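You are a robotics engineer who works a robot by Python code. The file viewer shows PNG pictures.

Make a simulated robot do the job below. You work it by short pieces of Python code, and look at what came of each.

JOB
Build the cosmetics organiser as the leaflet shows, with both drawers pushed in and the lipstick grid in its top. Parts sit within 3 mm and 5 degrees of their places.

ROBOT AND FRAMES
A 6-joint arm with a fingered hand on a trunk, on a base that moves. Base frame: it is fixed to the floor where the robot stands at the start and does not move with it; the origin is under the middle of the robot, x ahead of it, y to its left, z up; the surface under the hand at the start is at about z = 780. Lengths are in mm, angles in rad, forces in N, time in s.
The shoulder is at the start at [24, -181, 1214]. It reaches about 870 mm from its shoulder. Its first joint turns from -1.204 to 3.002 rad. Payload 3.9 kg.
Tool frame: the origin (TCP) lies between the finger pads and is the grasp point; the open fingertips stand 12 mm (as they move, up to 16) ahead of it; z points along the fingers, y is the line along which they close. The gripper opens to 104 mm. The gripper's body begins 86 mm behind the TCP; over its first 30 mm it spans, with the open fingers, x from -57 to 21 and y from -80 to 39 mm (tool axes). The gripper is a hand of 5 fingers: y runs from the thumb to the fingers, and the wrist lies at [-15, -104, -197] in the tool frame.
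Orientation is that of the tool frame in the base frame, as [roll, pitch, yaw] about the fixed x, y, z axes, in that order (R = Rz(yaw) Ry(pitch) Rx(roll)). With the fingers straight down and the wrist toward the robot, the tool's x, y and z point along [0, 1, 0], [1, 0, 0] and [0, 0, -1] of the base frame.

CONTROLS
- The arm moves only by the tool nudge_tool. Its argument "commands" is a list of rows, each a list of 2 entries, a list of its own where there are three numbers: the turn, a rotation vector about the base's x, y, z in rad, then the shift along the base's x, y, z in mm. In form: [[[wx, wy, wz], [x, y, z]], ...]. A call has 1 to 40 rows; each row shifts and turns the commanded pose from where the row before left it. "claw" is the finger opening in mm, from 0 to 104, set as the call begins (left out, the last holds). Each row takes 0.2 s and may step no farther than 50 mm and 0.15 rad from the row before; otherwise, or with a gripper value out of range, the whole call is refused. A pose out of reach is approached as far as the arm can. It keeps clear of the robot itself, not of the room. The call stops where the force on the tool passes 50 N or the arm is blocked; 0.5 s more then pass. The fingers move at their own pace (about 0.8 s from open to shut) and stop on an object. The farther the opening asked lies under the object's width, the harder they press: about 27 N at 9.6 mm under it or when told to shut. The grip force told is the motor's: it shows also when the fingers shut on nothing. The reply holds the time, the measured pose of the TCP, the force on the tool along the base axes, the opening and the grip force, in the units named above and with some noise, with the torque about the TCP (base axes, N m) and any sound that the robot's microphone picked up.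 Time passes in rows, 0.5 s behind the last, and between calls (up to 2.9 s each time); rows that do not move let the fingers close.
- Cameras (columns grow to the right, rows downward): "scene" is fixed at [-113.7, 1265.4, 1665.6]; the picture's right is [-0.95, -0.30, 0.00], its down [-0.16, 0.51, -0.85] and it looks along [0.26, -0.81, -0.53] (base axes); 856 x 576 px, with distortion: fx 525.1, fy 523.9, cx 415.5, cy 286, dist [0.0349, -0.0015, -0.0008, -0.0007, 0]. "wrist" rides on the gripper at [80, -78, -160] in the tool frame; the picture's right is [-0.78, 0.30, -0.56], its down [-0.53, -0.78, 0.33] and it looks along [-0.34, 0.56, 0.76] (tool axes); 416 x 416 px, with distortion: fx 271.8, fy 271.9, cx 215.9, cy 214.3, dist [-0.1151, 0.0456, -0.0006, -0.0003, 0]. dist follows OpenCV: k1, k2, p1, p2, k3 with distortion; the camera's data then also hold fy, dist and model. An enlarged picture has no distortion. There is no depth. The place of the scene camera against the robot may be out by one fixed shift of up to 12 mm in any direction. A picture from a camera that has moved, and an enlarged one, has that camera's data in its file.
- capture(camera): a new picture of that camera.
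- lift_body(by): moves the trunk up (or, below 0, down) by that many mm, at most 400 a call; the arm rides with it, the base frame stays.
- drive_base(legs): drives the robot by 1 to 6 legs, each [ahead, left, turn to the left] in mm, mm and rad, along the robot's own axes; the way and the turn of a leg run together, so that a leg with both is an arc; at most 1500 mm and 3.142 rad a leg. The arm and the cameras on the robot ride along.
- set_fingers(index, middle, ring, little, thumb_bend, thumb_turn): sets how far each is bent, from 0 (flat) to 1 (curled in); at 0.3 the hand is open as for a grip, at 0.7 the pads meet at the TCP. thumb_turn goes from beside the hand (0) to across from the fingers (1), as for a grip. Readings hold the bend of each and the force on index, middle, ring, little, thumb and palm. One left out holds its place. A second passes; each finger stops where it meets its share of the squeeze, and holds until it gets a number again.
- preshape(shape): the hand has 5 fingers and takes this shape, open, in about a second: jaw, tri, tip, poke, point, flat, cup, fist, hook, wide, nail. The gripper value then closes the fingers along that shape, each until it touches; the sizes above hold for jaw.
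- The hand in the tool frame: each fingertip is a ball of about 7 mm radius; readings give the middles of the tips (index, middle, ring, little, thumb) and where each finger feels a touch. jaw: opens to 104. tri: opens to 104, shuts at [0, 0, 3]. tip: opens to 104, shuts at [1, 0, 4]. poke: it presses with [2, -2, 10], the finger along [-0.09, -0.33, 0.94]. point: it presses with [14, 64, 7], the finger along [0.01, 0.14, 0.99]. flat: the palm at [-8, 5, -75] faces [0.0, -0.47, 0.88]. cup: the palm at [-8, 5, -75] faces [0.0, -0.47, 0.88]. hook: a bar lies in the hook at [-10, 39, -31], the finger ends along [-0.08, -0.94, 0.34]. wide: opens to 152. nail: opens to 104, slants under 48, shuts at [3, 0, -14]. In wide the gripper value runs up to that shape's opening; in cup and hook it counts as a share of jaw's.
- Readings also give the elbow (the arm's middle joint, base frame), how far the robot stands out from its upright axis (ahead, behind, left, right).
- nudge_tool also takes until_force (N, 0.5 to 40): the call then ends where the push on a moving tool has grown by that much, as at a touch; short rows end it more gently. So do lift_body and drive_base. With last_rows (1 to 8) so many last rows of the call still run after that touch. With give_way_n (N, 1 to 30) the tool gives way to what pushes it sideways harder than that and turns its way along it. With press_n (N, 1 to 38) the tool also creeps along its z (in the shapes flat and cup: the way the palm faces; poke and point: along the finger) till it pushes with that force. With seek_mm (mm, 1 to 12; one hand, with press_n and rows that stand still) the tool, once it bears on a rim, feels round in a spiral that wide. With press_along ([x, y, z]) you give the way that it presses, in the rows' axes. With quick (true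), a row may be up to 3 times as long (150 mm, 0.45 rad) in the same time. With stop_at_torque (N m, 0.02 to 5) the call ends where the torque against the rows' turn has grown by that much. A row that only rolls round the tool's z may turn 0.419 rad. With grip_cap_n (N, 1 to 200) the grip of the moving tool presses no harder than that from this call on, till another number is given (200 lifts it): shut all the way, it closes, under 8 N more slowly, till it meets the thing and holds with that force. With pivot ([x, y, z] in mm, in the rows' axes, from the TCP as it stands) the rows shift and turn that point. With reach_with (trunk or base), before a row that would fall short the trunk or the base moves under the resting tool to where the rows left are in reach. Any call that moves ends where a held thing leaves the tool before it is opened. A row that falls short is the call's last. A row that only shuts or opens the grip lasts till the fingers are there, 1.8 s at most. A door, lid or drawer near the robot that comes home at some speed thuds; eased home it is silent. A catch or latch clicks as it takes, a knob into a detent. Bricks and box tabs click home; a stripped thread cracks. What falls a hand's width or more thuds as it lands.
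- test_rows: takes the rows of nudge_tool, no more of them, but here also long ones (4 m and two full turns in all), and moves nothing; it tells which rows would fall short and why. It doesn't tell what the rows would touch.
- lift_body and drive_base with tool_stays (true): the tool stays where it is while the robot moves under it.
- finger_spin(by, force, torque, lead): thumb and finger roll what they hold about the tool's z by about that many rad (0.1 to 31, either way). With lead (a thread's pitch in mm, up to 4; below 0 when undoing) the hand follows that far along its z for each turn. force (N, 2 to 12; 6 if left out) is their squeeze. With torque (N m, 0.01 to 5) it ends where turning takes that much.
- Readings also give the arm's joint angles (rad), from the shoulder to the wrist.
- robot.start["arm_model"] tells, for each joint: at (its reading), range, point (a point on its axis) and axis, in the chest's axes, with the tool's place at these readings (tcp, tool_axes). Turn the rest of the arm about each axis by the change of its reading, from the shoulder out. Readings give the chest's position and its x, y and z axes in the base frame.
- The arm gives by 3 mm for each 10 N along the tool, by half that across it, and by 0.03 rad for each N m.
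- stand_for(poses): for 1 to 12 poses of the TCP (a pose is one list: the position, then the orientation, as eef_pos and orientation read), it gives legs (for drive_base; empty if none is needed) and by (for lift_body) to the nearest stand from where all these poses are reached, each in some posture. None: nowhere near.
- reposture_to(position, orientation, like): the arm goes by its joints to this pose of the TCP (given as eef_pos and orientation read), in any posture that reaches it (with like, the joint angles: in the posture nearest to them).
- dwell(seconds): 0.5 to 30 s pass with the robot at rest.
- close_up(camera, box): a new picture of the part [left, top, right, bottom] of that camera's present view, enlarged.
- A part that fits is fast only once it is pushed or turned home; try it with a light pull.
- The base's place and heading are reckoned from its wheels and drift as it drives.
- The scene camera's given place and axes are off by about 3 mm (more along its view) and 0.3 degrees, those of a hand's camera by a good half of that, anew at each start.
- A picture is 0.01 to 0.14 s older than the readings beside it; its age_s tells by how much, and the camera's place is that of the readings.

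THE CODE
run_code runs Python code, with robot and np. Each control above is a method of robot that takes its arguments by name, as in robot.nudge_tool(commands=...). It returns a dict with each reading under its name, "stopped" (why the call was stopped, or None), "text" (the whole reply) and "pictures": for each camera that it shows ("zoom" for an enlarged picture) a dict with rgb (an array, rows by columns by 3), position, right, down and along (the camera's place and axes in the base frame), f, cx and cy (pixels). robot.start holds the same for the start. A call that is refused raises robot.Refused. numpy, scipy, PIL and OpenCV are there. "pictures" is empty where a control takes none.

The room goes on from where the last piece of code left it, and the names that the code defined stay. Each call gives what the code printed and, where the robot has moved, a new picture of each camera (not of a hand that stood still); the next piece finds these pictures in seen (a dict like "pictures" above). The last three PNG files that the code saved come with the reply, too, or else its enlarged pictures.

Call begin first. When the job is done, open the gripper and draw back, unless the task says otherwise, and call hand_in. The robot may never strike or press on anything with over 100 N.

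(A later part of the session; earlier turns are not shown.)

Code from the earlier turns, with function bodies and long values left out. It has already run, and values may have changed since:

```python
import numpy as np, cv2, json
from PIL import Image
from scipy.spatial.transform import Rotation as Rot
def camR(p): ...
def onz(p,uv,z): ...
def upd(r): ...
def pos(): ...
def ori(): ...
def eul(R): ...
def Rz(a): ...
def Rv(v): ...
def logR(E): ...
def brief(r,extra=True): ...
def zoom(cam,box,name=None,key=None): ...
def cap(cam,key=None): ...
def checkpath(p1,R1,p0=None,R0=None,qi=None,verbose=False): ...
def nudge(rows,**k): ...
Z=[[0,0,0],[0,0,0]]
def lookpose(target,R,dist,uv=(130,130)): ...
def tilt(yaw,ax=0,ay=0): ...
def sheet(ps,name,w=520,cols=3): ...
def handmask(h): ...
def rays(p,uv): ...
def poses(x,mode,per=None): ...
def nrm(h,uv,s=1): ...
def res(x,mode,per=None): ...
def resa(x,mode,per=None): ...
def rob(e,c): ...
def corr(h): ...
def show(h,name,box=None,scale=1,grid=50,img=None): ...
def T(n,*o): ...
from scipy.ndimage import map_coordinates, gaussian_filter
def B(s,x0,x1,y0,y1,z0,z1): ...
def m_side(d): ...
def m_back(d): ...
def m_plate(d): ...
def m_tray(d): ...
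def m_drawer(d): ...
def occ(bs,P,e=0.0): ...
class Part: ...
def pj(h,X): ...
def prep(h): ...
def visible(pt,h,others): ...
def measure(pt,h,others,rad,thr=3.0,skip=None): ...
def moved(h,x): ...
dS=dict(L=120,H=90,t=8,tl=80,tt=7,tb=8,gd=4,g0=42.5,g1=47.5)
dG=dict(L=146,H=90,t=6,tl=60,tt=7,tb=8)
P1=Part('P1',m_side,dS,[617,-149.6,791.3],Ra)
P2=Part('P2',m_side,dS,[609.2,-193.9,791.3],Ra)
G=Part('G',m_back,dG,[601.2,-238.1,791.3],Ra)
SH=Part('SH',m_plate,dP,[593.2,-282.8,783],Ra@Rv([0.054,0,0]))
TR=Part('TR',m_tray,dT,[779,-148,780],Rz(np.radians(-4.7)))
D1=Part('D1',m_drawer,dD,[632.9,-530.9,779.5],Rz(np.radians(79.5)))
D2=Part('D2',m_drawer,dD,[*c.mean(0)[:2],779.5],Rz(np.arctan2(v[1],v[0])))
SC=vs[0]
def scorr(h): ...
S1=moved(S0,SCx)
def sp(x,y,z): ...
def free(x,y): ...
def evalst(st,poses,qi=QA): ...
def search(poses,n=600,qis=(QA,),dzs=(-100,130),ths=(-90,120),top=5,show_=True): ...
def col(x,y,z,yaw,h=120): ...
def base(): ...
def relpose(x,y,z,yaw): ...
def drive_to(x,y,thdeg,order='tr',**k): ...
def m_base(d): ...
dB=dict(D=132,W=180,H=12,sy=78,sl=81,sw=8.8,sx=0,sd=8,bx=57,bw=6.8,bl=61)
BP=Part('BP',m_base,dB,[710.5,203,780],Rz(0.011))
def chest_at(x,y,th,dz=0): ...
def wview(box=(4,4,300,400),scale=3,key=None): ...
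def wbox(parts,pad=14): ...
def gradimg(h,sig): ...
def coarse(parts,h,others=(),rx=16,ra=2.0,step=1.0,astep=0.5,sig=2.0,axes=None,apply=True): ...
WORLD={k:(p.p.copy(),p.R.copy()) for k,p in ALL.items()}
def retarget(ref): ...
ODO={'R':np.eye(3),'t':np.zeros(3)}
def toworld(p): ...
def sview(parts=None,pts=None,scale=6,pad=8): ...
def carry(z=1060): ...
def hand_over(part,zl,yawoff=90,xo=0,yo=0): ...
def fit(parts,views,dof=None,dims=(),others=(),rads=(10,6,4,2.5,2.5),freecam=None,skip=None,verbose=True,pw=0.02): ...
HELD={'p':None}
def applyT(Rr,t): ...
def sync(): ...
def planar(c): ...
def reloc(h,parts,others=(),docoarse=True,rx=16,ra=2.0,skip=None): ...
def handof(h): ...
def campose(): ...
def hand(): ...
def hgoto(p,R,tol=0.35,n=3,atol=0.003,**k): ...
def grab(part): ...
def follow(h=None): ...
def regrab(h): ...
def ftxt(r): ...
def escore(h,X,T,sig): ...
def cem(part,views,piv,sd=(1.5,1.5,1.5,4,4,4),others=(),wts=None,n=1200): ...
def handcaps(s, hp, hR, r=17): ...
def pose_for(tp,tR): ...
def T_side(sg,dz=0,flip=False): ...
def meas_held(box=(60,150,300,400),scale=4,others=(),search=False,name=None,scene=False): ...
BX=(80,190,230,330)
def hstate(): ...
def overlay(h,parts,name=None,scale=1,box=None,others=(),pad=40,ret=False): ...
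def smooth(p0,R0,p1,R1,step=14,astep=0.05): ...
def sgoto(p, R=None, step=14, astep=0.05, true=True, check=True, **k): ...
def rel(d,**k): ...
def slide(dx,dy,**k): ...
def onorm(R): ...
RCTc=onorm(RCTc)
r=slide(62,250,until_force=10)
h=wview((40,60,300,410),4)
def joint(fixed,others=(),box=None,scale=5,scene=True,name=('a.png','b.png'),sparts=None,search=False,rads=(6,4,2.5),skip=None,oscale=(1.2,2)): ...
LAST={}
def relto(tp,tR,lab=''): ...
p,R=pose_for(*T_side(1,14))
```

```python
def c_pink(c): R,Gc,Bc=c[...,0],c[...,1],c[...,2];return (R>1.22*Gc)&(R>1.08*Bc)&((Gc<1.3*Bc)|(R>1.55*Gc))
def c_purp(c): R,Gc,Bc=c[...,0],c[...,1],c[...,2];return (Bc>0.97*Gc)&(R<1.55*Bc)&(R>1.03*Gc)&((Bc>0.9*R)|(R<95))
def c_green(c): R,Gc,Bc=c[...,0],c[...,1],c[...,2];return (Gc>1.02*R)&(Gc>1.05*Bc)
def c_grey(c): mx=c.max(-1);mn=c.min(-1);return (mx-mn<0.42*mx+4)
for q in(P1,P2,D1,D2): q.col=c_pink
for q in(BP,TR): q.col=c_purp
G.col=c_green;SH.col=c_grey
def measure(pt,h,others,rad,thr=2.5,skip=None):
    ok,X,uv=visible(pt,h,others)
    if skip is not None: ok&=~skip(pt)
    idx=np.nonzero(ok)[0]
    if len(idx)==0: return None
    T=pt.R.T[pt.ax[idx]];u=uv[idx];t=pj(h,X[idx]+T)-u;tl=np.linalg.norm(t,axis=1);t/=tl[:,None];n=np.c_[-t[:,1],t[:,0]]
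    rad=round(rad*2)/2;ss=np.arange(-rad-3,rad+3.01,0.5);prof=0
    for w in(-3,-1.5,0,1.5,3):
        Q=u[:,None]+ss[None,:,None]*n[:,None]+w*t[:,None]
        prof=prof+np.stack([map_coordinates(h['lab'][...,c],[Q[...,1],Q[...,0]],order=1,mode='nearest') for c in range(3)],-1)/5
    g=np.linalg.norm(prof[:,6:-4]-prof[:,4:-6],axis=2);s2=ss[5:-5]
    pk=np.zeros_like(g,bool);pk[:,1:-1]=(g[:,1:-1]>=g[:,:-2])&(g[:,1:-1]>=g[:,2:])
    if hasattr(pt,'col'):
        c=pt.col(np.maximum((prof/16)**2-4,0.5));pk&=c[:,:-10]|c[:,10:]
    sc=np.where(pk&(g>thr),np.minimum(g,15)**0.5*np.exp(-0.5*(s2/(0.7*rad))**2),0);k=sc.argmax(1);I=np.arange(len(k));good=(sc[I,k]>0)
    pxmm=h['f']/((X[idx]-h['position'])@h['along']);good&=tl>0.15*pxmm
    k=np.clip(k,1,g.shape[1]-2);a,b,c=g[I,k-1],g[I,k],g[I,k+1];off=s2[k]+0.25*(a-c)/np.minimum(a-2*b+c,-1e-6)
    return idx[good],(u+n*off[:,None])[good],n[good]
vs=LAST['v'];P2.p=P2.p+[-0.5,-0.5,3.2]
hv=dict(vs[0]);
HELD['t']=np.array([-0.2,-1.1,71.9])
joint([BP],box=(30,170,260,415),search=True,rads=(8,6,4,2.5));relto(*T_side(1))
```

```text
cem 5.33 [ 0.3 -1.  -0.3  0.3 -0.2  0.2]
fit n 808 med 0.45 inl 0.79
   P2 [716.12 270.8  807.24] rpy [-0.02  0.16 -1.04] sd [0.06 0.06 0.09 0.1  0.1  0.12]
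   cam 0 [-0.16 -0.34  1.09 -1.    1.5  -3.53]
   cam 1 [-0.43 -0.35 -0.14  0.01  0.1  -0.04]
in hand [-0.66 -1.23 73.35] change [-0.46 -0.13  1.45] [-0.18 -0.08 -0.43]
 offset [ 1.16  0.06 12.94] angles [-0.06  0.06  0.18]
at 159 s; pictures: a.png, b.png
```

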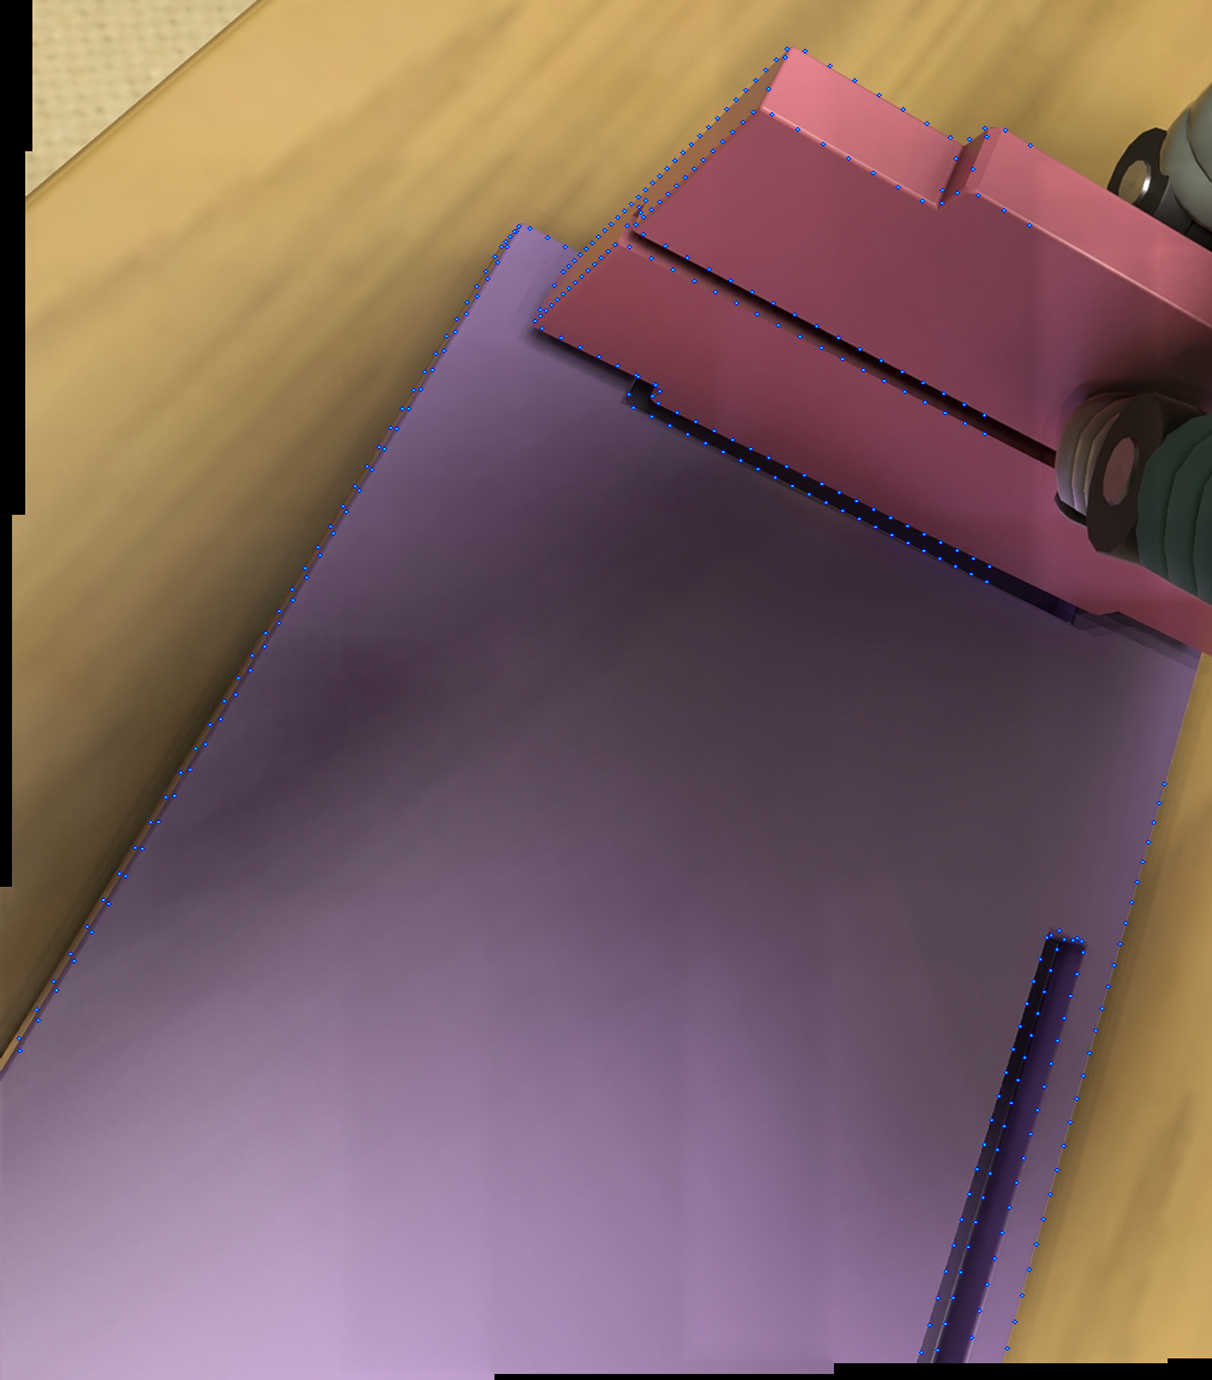

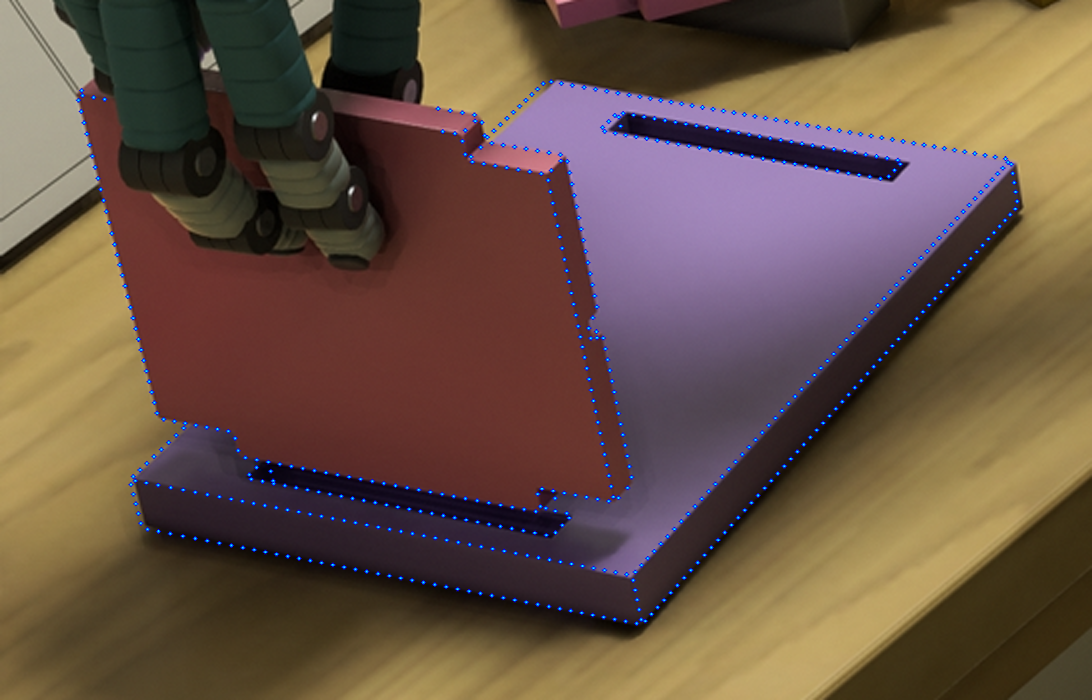

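```python
q=Part('q',m_base,dB,*WORLD['BP']);q.col=c_purp;print(q.p,np.degrees(eul(q.R)))
SC.pop('mask',None);SC.pop('lab',None);SC['cam']='scene'
fit([q],[SC],dof={'q':'xyc'},rads=(4,3,2));pa,Ra_=q.p.copy(),q.R.copy()
s=sview([P2,BP],pad=6);handcaps(s,*hand());print(BP.p,np.degrees(eul(BP.R)))
fit([BP],[s],dof={'BP':'xyc'},others=[P2],rads=(4,3,2));toworld(BP);print(WORLD['BP'][0],np.degrees(eul(WORLD['BP'][1])))
joint([BP],box=(30,170,260,415),rads=(6,4,2.5));relto(*T_side(1))
```

```text
[709.337 204.559 780.   ] [0.    0.    0.673]
fit n 431 med 0.23 inl 0.98
   q [709.42 204.57 780.  ] rpy [0.   0.   0.66] sd [0.08 0.08 0.13]
[713.811 194.178 779.271] [ 0.1    0.013 -1.024]
fit n 348 med 0.25 inl 0.92
   BP [713.35 195.43 779.27] rpy [ 0.1   0.01 -1.69] sd [0.07 0.06 0.1 ]
[708.838 205.793 779.998] [ 0.    -0.001  0.008]
fit n 830 med 0.34 inl 0.92
   P2 [716.67 272.99 806.4 ] rpy [-0.09  0.14 -0.99] sd [0.06 0.05 0.09 0.09 0.1  0.09]
   cam 0 [ -0.11   2.11   0.14  -0.19   1.29 -10.16]
   cam 1 [-0.11 -0.25 -0.12  0.    0.02  0.01]
in hand [-0.58 -1.13 73.32] change [ 0.07  0.1  -0.03] [ 0.12 -0.01 -0.43]
 offset [ 1.02  0.18 13.  ] angles [-0.19  0.12  0.7 ]
at 159 s; pictures: a.png, b.png
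```

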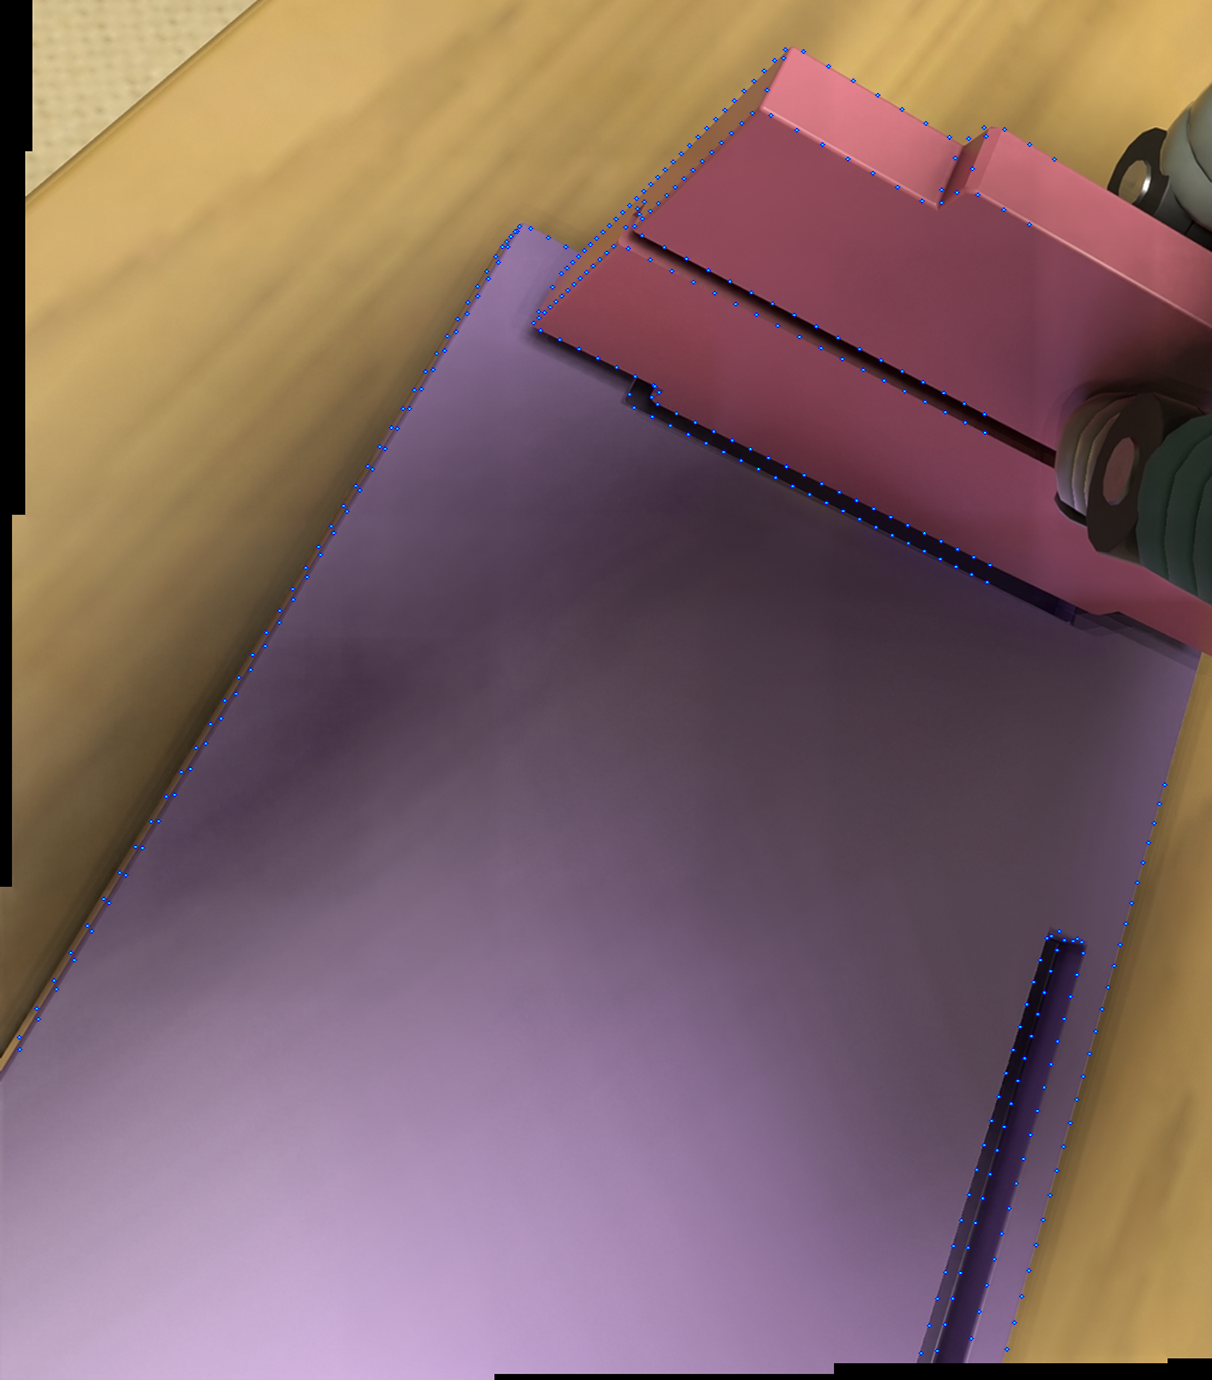

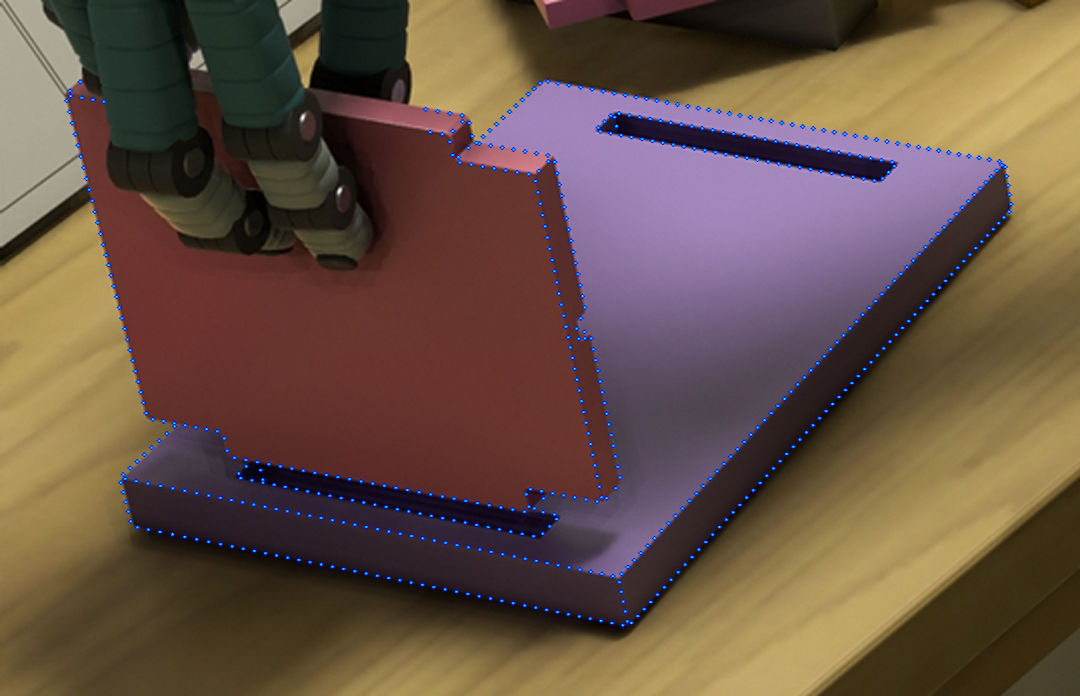

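```python
def servo(tfun,tol=0.25,atol=0.15,n=6,gain=0.8,verbose=True,w=(1,1,0.4)):
    for i in range(n):
        tp,tR=tfun();follow();q=HELD['p'];d=tp-q.p;a=logR(tR@q.R.T)
        if verbose: print('  servo',d.round(2),np.degrees(a).round(2))
        if np.linalg.norm(d*w)<tol and np.degrees(np.abs(a).max())<atol: break
        p,R=pose_for(tp,tR);hp,hR=hand();g=1 if np.linalg.norm(p-hp)>3 else gain
        rows=smooth(pos(),ori(),pos()+g*(p-hp),Rv(g*logR(R@hR.T))@ori(),8,0.04)+[Z]
        r=nudge(rows)
        if r['stopped']: print('STOPPED',r['stopped']);break
    follow()
servo(lambda:T_side(1,9.5));relto(*T_side(1))
```

```text
servo [-1.02 -0.15 -3.5 ] [ 0.19 -0.13 -0.7 ]
  servo [0.28 2.59 0.67] [ 0.27 -0.24 -0.21]
  servo [-0.89 -0.07 -0.19] [0.19 0.28 0.37]
  servo [ 2.06 -1.91 -1.29] [-0.47 -0.07 -0.19]
  servo [-0.45  0.65  0.94] [ 0.15 -0.05  0.37]
  servo [-1.14  0.38  0.26] [ 0.13 -0.15 -0.15]
 offset [-1.17 -0.67 10.29] angles [-0.18  0.07  0.11]
at 162 s; pictures: scene, wrist
```

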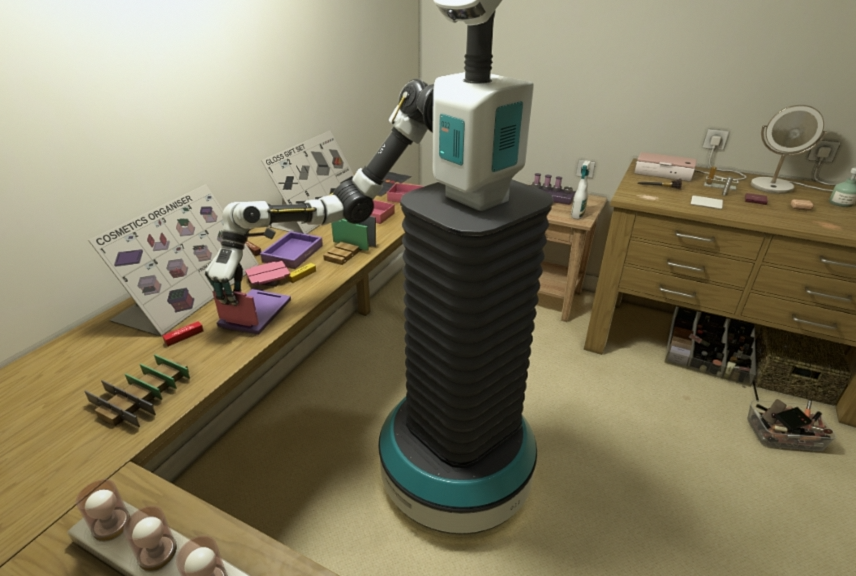

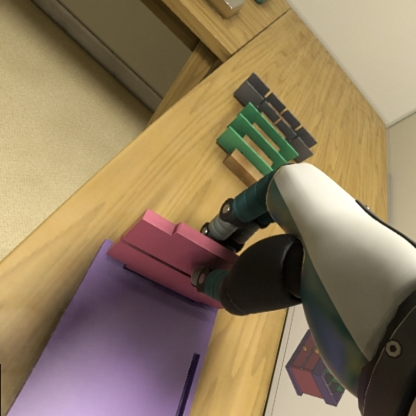

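```python
rel([0,0,8])
def probe(rows,lab,**k):
    a,Ra=hand();pa=pos();r=nudge(rows,**k);b,Rb=hand()
    print(lab,'true',(b-a).round(2),np.degrees(logR(Rb@Ra.T)).round(2),'read',(pos()-pa).round(1),'t',r['clock'])
for i in range(3): probe([Z],'zero')
probe([Z]*5,'zero5')
for i in range(4): probe([[[0,0,0],[0.3,0,0]]],'x+.3')
for i in range(4): probe([[[0,0,0],[0,0.3,0]]]+[Z]*3,'y+.3')
for i in range(3): probe([[[0,0,0],[0,0,-1]]],'z-1')
for i in range(2): probe([[[0,0,0],[0,0,-1]]],'z-1 uf',until_force=3)
```

```text
zero true [-0.01 -0.12 -0.27] [-0.01  0.04  0.  ] read [ 0.  -0.1 -0.2] t 163.3
zero true [ 0.   -0.01  0.1 ] [-0.  0. -0.] read [0. 0. 0.] t 163.6
zero true [ 0.   0.  -0.1] [0. 0. 0.] read [0. 0. 0.] t 163.9
zero5 true [-0.12  0.12 -0.  ] [0.   0.01 0.  ] read [-0.1  0.1  0. ] t 165.0
x+.3 true [ 0.4 -0.   0.7] [ 0.  0. -0.] read [0.4 0.  0.6] t 165.5
x+.3 true [ 0.44 -0.62  0.06] [-0.03 -0.   -0.02] read [0.1 0.  0.1] t 165.7
x+.3 true [ 0.03 -0.02  0.  ] [-0.   -0.01 -0.  ] read [ 0.  -0.1  0. ] t 166.0
x+.3 true [ 0.82 -1.52  0.31] [-0.05 -0.05  0.02] read [ 2.2 -0.5  0.4] t 166.8
y+.3 true [0.17 2.32 0.55] [ 0.1  -0.01 -0.04] read [-0.7  1.3 -0.2] t 167.6
y+.3 true [-0.12 -0.11 -0.22] [-0.01  0.01  0.  ] read [-0.1 -0.1 -0.1] t 168.5
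y+.3 true [-0.38  0.6  -0.64] [-0.07  0.03 -0.  ] read [0.4 1.4 0.3] t 169.4
y+.3 true [ 0.09  0.09 -0.01] [-0.01  0.    0.  ] read [0.1 0.  0. ] t 170.3
z-1 true [-0.81  0.49 -0.66] [-0.05 -0.    0.01] read [ 0.1 -0.6  0.5] t 170.9
z-1 true [ 0.45  0.65 -0.8 ] [ 0.08 -0.06  0.02] read [-0.4  1.5 -2.8] t 171.5
z-1 true [ 0.59  0.07 -2.01] [-0.02  0.06 -0.11] read [-0.1 -1.5 -2.8] t 172.2
z-1 uf true [-0.06  0.15  0.15] [ 0.02 -0.02  0.  ] read [-0.1  0.2  0.2] t 172.5
z-1 uf true [-0.31 -2.03 -2.17] [-0.03  0.02  0.04] read [ 0.1 -0.8 -0.5] t 173.2
at 173 s; pictures: scene, wrist
```

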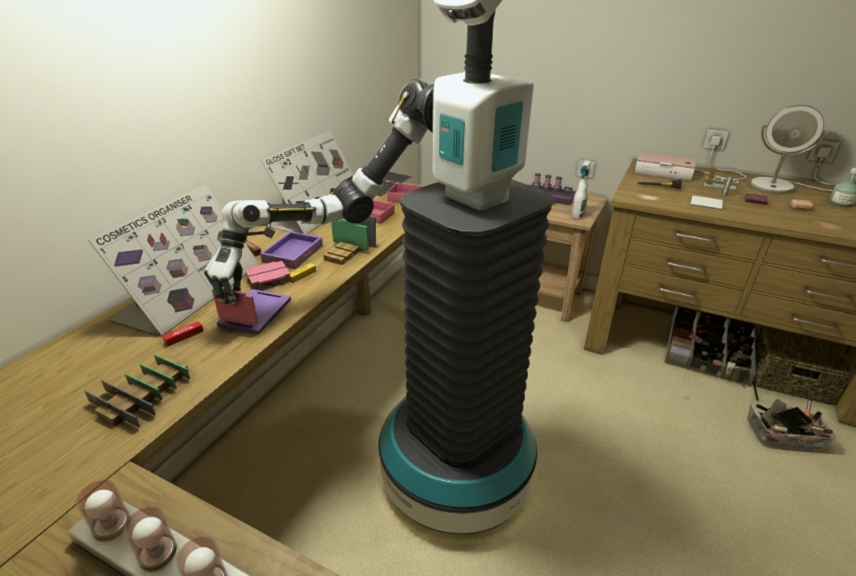

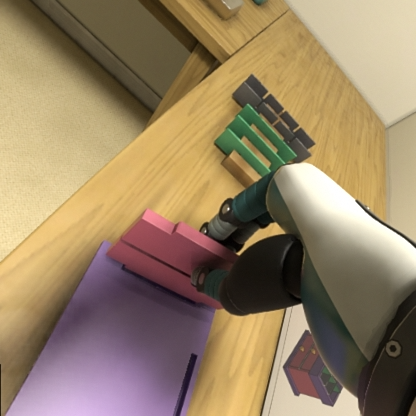

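```python
def snap():
    return zoom('wrist',[60,225,140,305])
REF=snap();Xc=BP.p+BP.R@[-55,80,14];u0=pj(corr(dict(REF)),Xc[None])[0];print(u0)
def tm(a,b,u,hw=60):
    A=cv2.GaussianBlur(a['rgb'].astype(np.float32),(0,0),1);Bm=cv2.GaussianBlur(b['rgb'].astype(np.float32),(0,0),1)
    x,y=int(u[0]),int(u[1]);T=A[y-hw:y+hw,x-hw:x+hw];m=cv2.matchTemplate(Bm,T,cv2.TM_CCOEFF_NORMED);_,v,_,l=cv2.minMaxLoc(m)
    i,j=l;dx=0.5*(m[j,i-1]-m[j,i+1])/(m[j,i-1]-2*m[j,i]+m[j,i+1]);dy=0.5*(m[j-1,i]-m[j+1,i])/(m[j-1,i]-2*m[j,i]+m[j+1,i])
    return np.array([i+dx-(x-hw),j+dy-(y-hw)]),v
ub=pj(corr(dict(REF)),(BP.p+BP.R@[-66,90,14])[None])[0]+[-22,15];print(ub)
show(REF,'a.png',None,1.5,50)
h0=corr(dict(REF));X0=onz(h0,ub,794);hp0,_=hand();p0=pos();cmd=np.zeros(3)
for d in [[0.3,0,0]]*5+[[0,0.3,0]]*5+[[-0.5,-0.5,0]]*3:
    nudge([[[0,0,0],d],Z,Z]);cmd+=d;du,v=tm(REF,snap(),ub,32);real=X0-onz(h0,ub+du,794)
    print('cmd',cmd.round(1),'image',real[:2].round(2),round(v,2),'cam',(hand()[0]-hp0).round(1),'read',(pos()-p0).round(1))
```

```text
[267.955 148.504]
[217.141  89.201]
cmd [0.3 0.  0. ] image [0.16 0.1 ] 1.0 cam [0.1 0.2 0.2] read [0.1 0.1 0.2]
cmd [0.6 0.  0. ] image [0.92 0.05] 1.0 cam [ 0.9  0.6 -0.6] read [ 0.4 -0.1 -0.3]
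cmd [0.9 0.  0. ] image [ 1.06 -0.09] 1.0 cam [ 1.   0.6 -0.6] read [ 0.5 -0.1 -0.2]
cmd [1.2 0.  0. ] image [1.4  0.18] 1.0 cam [ 1.6 -0.1  1. ] read [ 1.4 -0.2  0.9]
cmd [1.5 0.  0. ] image [1.51 0.26] 1.0 cam [ 1.8 -0.1  1.1] read [ 1.5 -0.3  1. ]
cmd [1.5 0.3 0. ] image [1.93 0.24] 1.0 cam [ 2.2 -0.1  0.9] read [ 1.9 -0.2  0.7]
cmd [1.5 0.6 0. ] image [2.04 0.15] 1.0 cam [ 1.8 -0.   0.9] read [2.4 0.6 0.7]
cmd [1.5 0.9 0. ] image [2.21 0.98] 1.0 cam [2.4 0.9 0.5] read [ 1.   0.5 -0.3]
cmd [1.5 1.2 0. ] image [1.44 0.85] 1.0 cam [ 1.5 -0.   2. ] read [1.6 0.8 0.8]
cmd [1.5 1.5 0. ] image [1.71 1.82] 0.99 cam [2.8 1.7 1.2] read [1.5 2.2 1. ]
cmd [1. 1. 0.] image [1.55 1.74] 0.99 cam [2.6 1.5 1. ] read [1.4 2.1 0.9]
cmd [0.5 0.5 0. ] image [0.98 1.27] 1.0 cam [-0.4  1.6  1. ] read [ 0.9  1.5 -0.2]
cmd [0. 0. 0.] image [ 0.7  -0.16] 1.0 cam [-0.5 -0.7  1.9] read [ 0.2  0.1 -0.4]
at 183 s; pictures: scene, wrist, a.png
```

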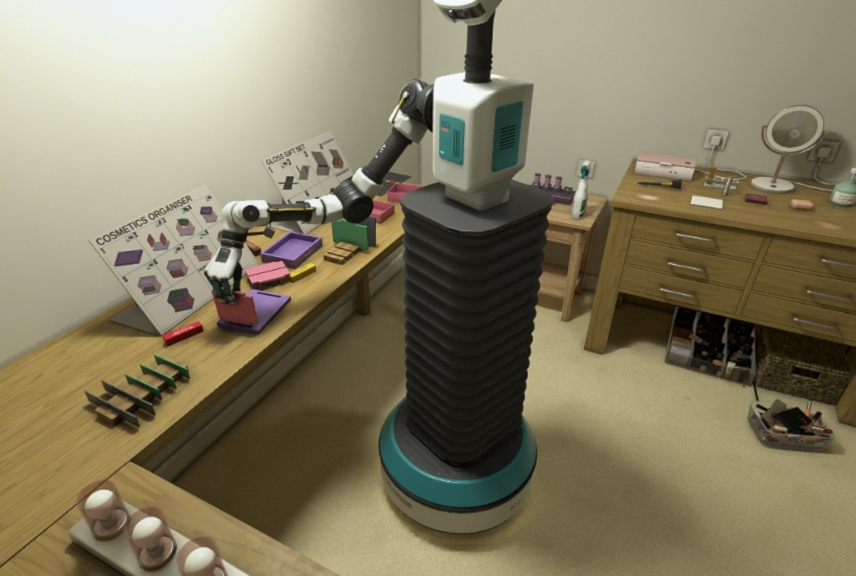

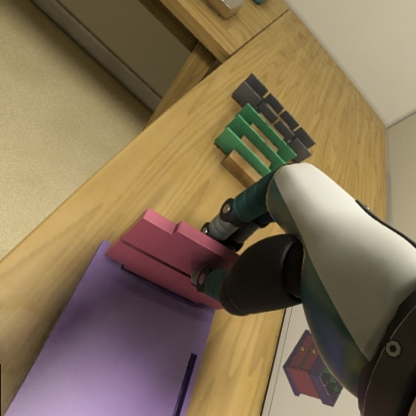

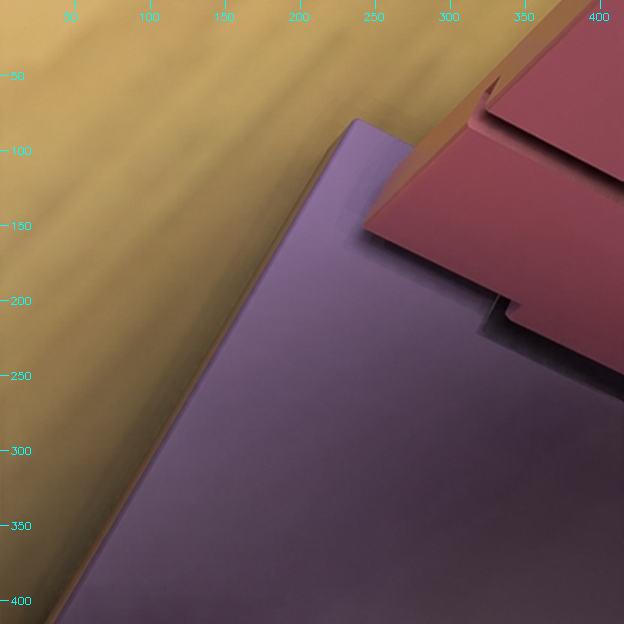

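```python
def correct(tp,tR,step=6,tail=2,**k):
    # open-loop move of the held part from its last fitted pose
    q=HELD['p'];hR0=q.R@HELD['R'].T;hp0=q.p-hR0@HELD['t'];p,R=pose_for(tp,tR)
    r=nudge(smooth(hp0,hR0,p,R,step,0.04)+[Z]*tail,**k);q.p,q.R=np.array(tp,float),np.array(tR,float)
    if r['stopped']: print('STOPPED',r['stopped'])
    return r
JB=(30,170,260,415)
joint([BP],box=JB,rads=(10,6,4,2.5),name=None);relto(*T_side(1))
correct(*T_side(1,8.5))
joint([BP],box=JB,rads=(8,5,3,2.5));relto(*T_side(1))
```

```text
fit n 822 med 0.29 inl 0.93
   P2 [714.9  271.89 806.21] rpy [-1.26  0.72 -0.64] sd [0.06 0.05 0.09 0.09 0.1  0.09]
   cam 0 [ 1.38  1.43 -1.83  0.23  1.16  0.39]
   cam 1 [-0.03 -0.17 -0.08  0.    0.02  0.01]
in hand [ 0.22 -2.3  73.37] change [ 0.81 -1.18  0.05] [ 1.2   0.57 -0.28]
 offset [-0.37  0.28 12.82] angles [-1.38  0.77  0.48]
fit n 802 med 0.23 inl 0.91
   P2 [715.06 271.36 803.95] rpy [ 0.16 -0.71 -1.8 ] sd [0.06 0.05 0.08 0.09 0.1  0.09]
   cam 0 [-0.56 -0.27  1.56  0.23 -0.69 -1.89]
   cam 1 [-0.03 -0.09 -0.07 -0.02  0.02  0.01]
in hand [-0.3  -2.36 73.06] change [-0.52 -0.06 -0.31] [-0.09 -0.42  0.58]
 offset [0.84 1.28 8.65] angles [ 0.05 -0.58 -0.67]
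at 184 s; pictures: scene, wrist, a.png, b.png
```

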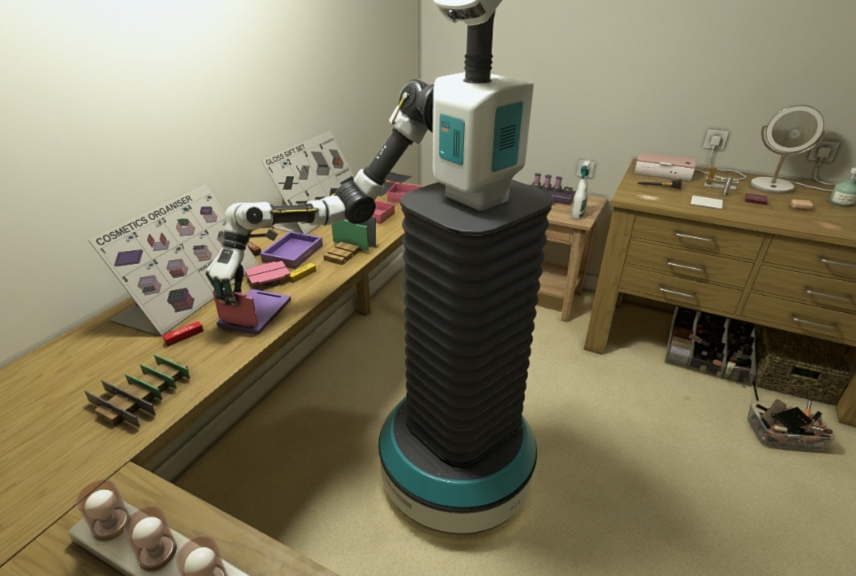

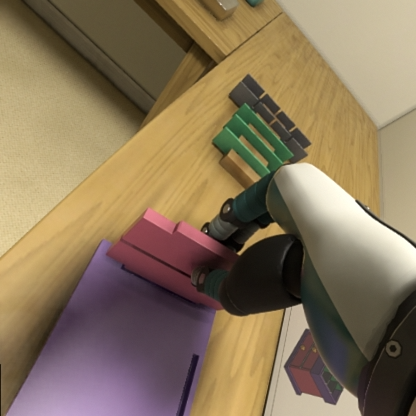

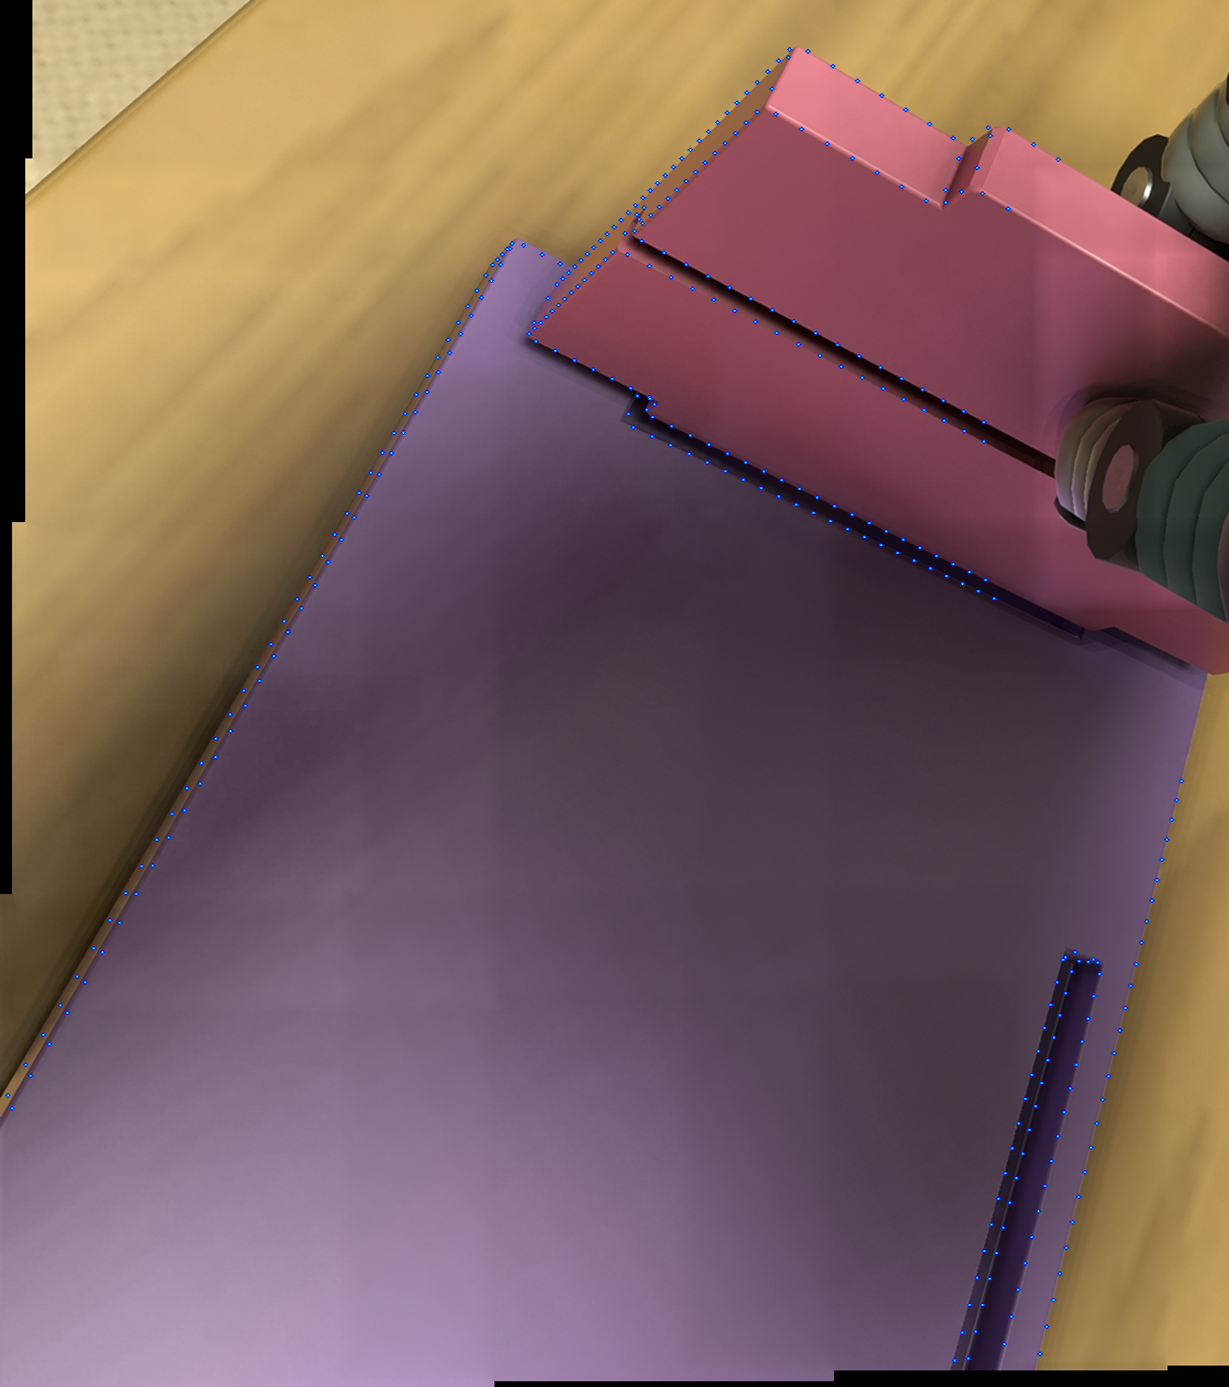

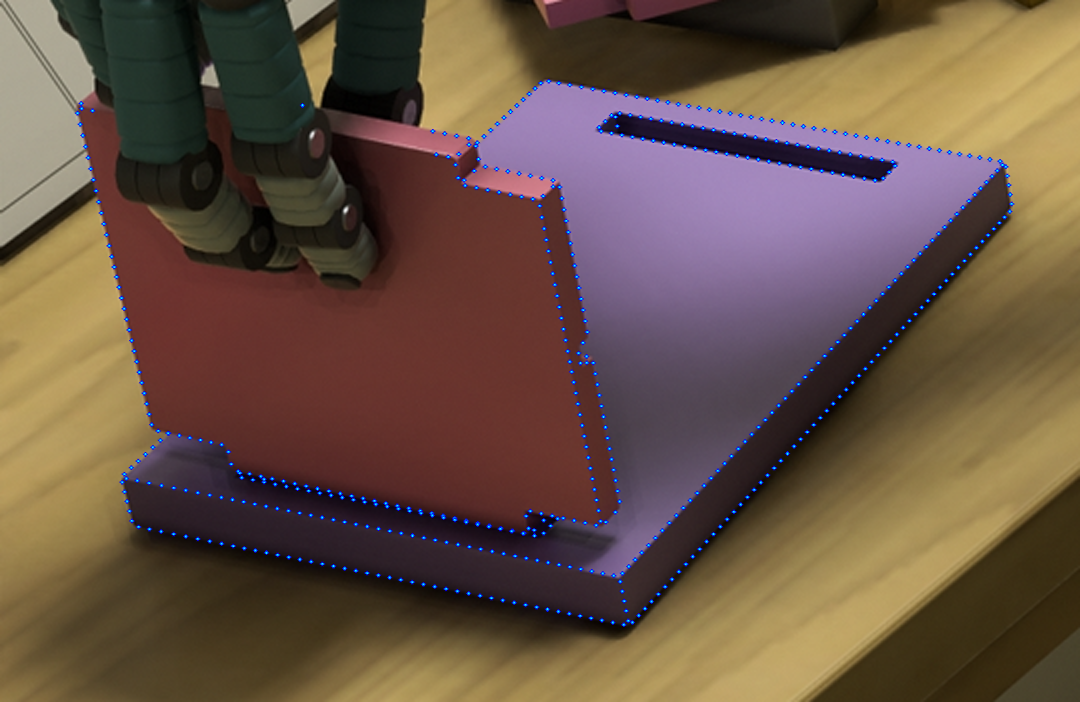

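```python
def half(tR,g=0.6): q=HELD['p'];return Rv(g*logR(tR@q.R.T))@q.R
tp,tR=T_side(1,8.6);correct(tp,half(tR))
joint([BP],box=JB,rads=(6,4,2.5),name=None);d,a=relto(*T_side(1))
tp,tR=T_side(1,d[2]);e=tp-P2.p
if np.linalg.norm(e)>0.4: nudge([[[0,0,0],list(map(float,e*0.8))],Z])
z0=pos()[2]
r=nudge([[[0,0,0],[0,0,-1.0]]]*12,until_force=4);brief(r,False);ftxt(r);print('down',z0-pos()[2])
P2.p=P2.p+[0,0,pos()[2]-z0]
joint([BP],box=JB,rads=(8,5,3,2.5));relto(*T_side(1))
```

```text
fit n 726 med 0.25 inl 0.81
   P2 [714.83 271.88 803.59] rpy [ 0.42 -0.56 -0.92] sd [0.06 0.06 0.09 0.1  0.1  0.12]
   cam 0 [-0.92 -0.78  1.15  0.76 -3.    5.39]
   cam 1 [ 0.06  0.11  0.11  0.03 -0.01 -0.01]
in hand [-0.41 -1.82 75.07] change [-0.12  0.54  2.01] [0.23 0.09 0.08]
 offset [0.36 1.4  9.92] angles [ 0.33 -0.47  0.1 ]
t 186.7 pos [713.5 267.9 875.1] ori [177.4   0.4 177. ] F [-0.7, 0.3, -0.4] M [0.01, 0.05, -0.05] gap 1.7 gf 10.2 stop stopped in row 6: the force on the tool changed by as much as was asked; the commanded pose now lies on the row's line, as far along as the tool got
   tips [[8.4, 7.3, 4.7], [-8.7, 8.2, 4.2], [-24.8, -3.9, -65.3], [-36.7, -4.8, -69.8], [0.6, -9.6, 2.7]] ff [7.1, 4.2, 0.1, 0.0, 11.3, 0.0] bend [0.68, 0.69, 1.0, 1.0, 0.69, 1.0] ['touch: [[9.6, 2.8, 3.5], [-8.9, 3.3, 3.7], -, -, [1.0, -4.1, 3.0]]']
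down 1.6000000000000227
fit n 784 med 0.23 inl 0.91
   P2 [714.1  269.87 800.08] rpy [ 0.02  0.12 -1.47] sd [0.06 0.06 0.09 0.09 0.1  0.09]
   cam 0 [ 0.06  2.13 -1.15  0.27  1.62 -5.14]
   cam 1 [-0.02 -0.05 -0.02  0.01 -0.01  0.01]
in hand [ 0.34 -3.29 72.12] change [ 0.76 -1.47 -2.95] [ 0.27  0.36 -0.09]
 offset [-1.   -0.78  7.89] angles [-0.02  0.04 -0.14]
at 187 s; pictures: scene, wrist, a.png, b.png
```

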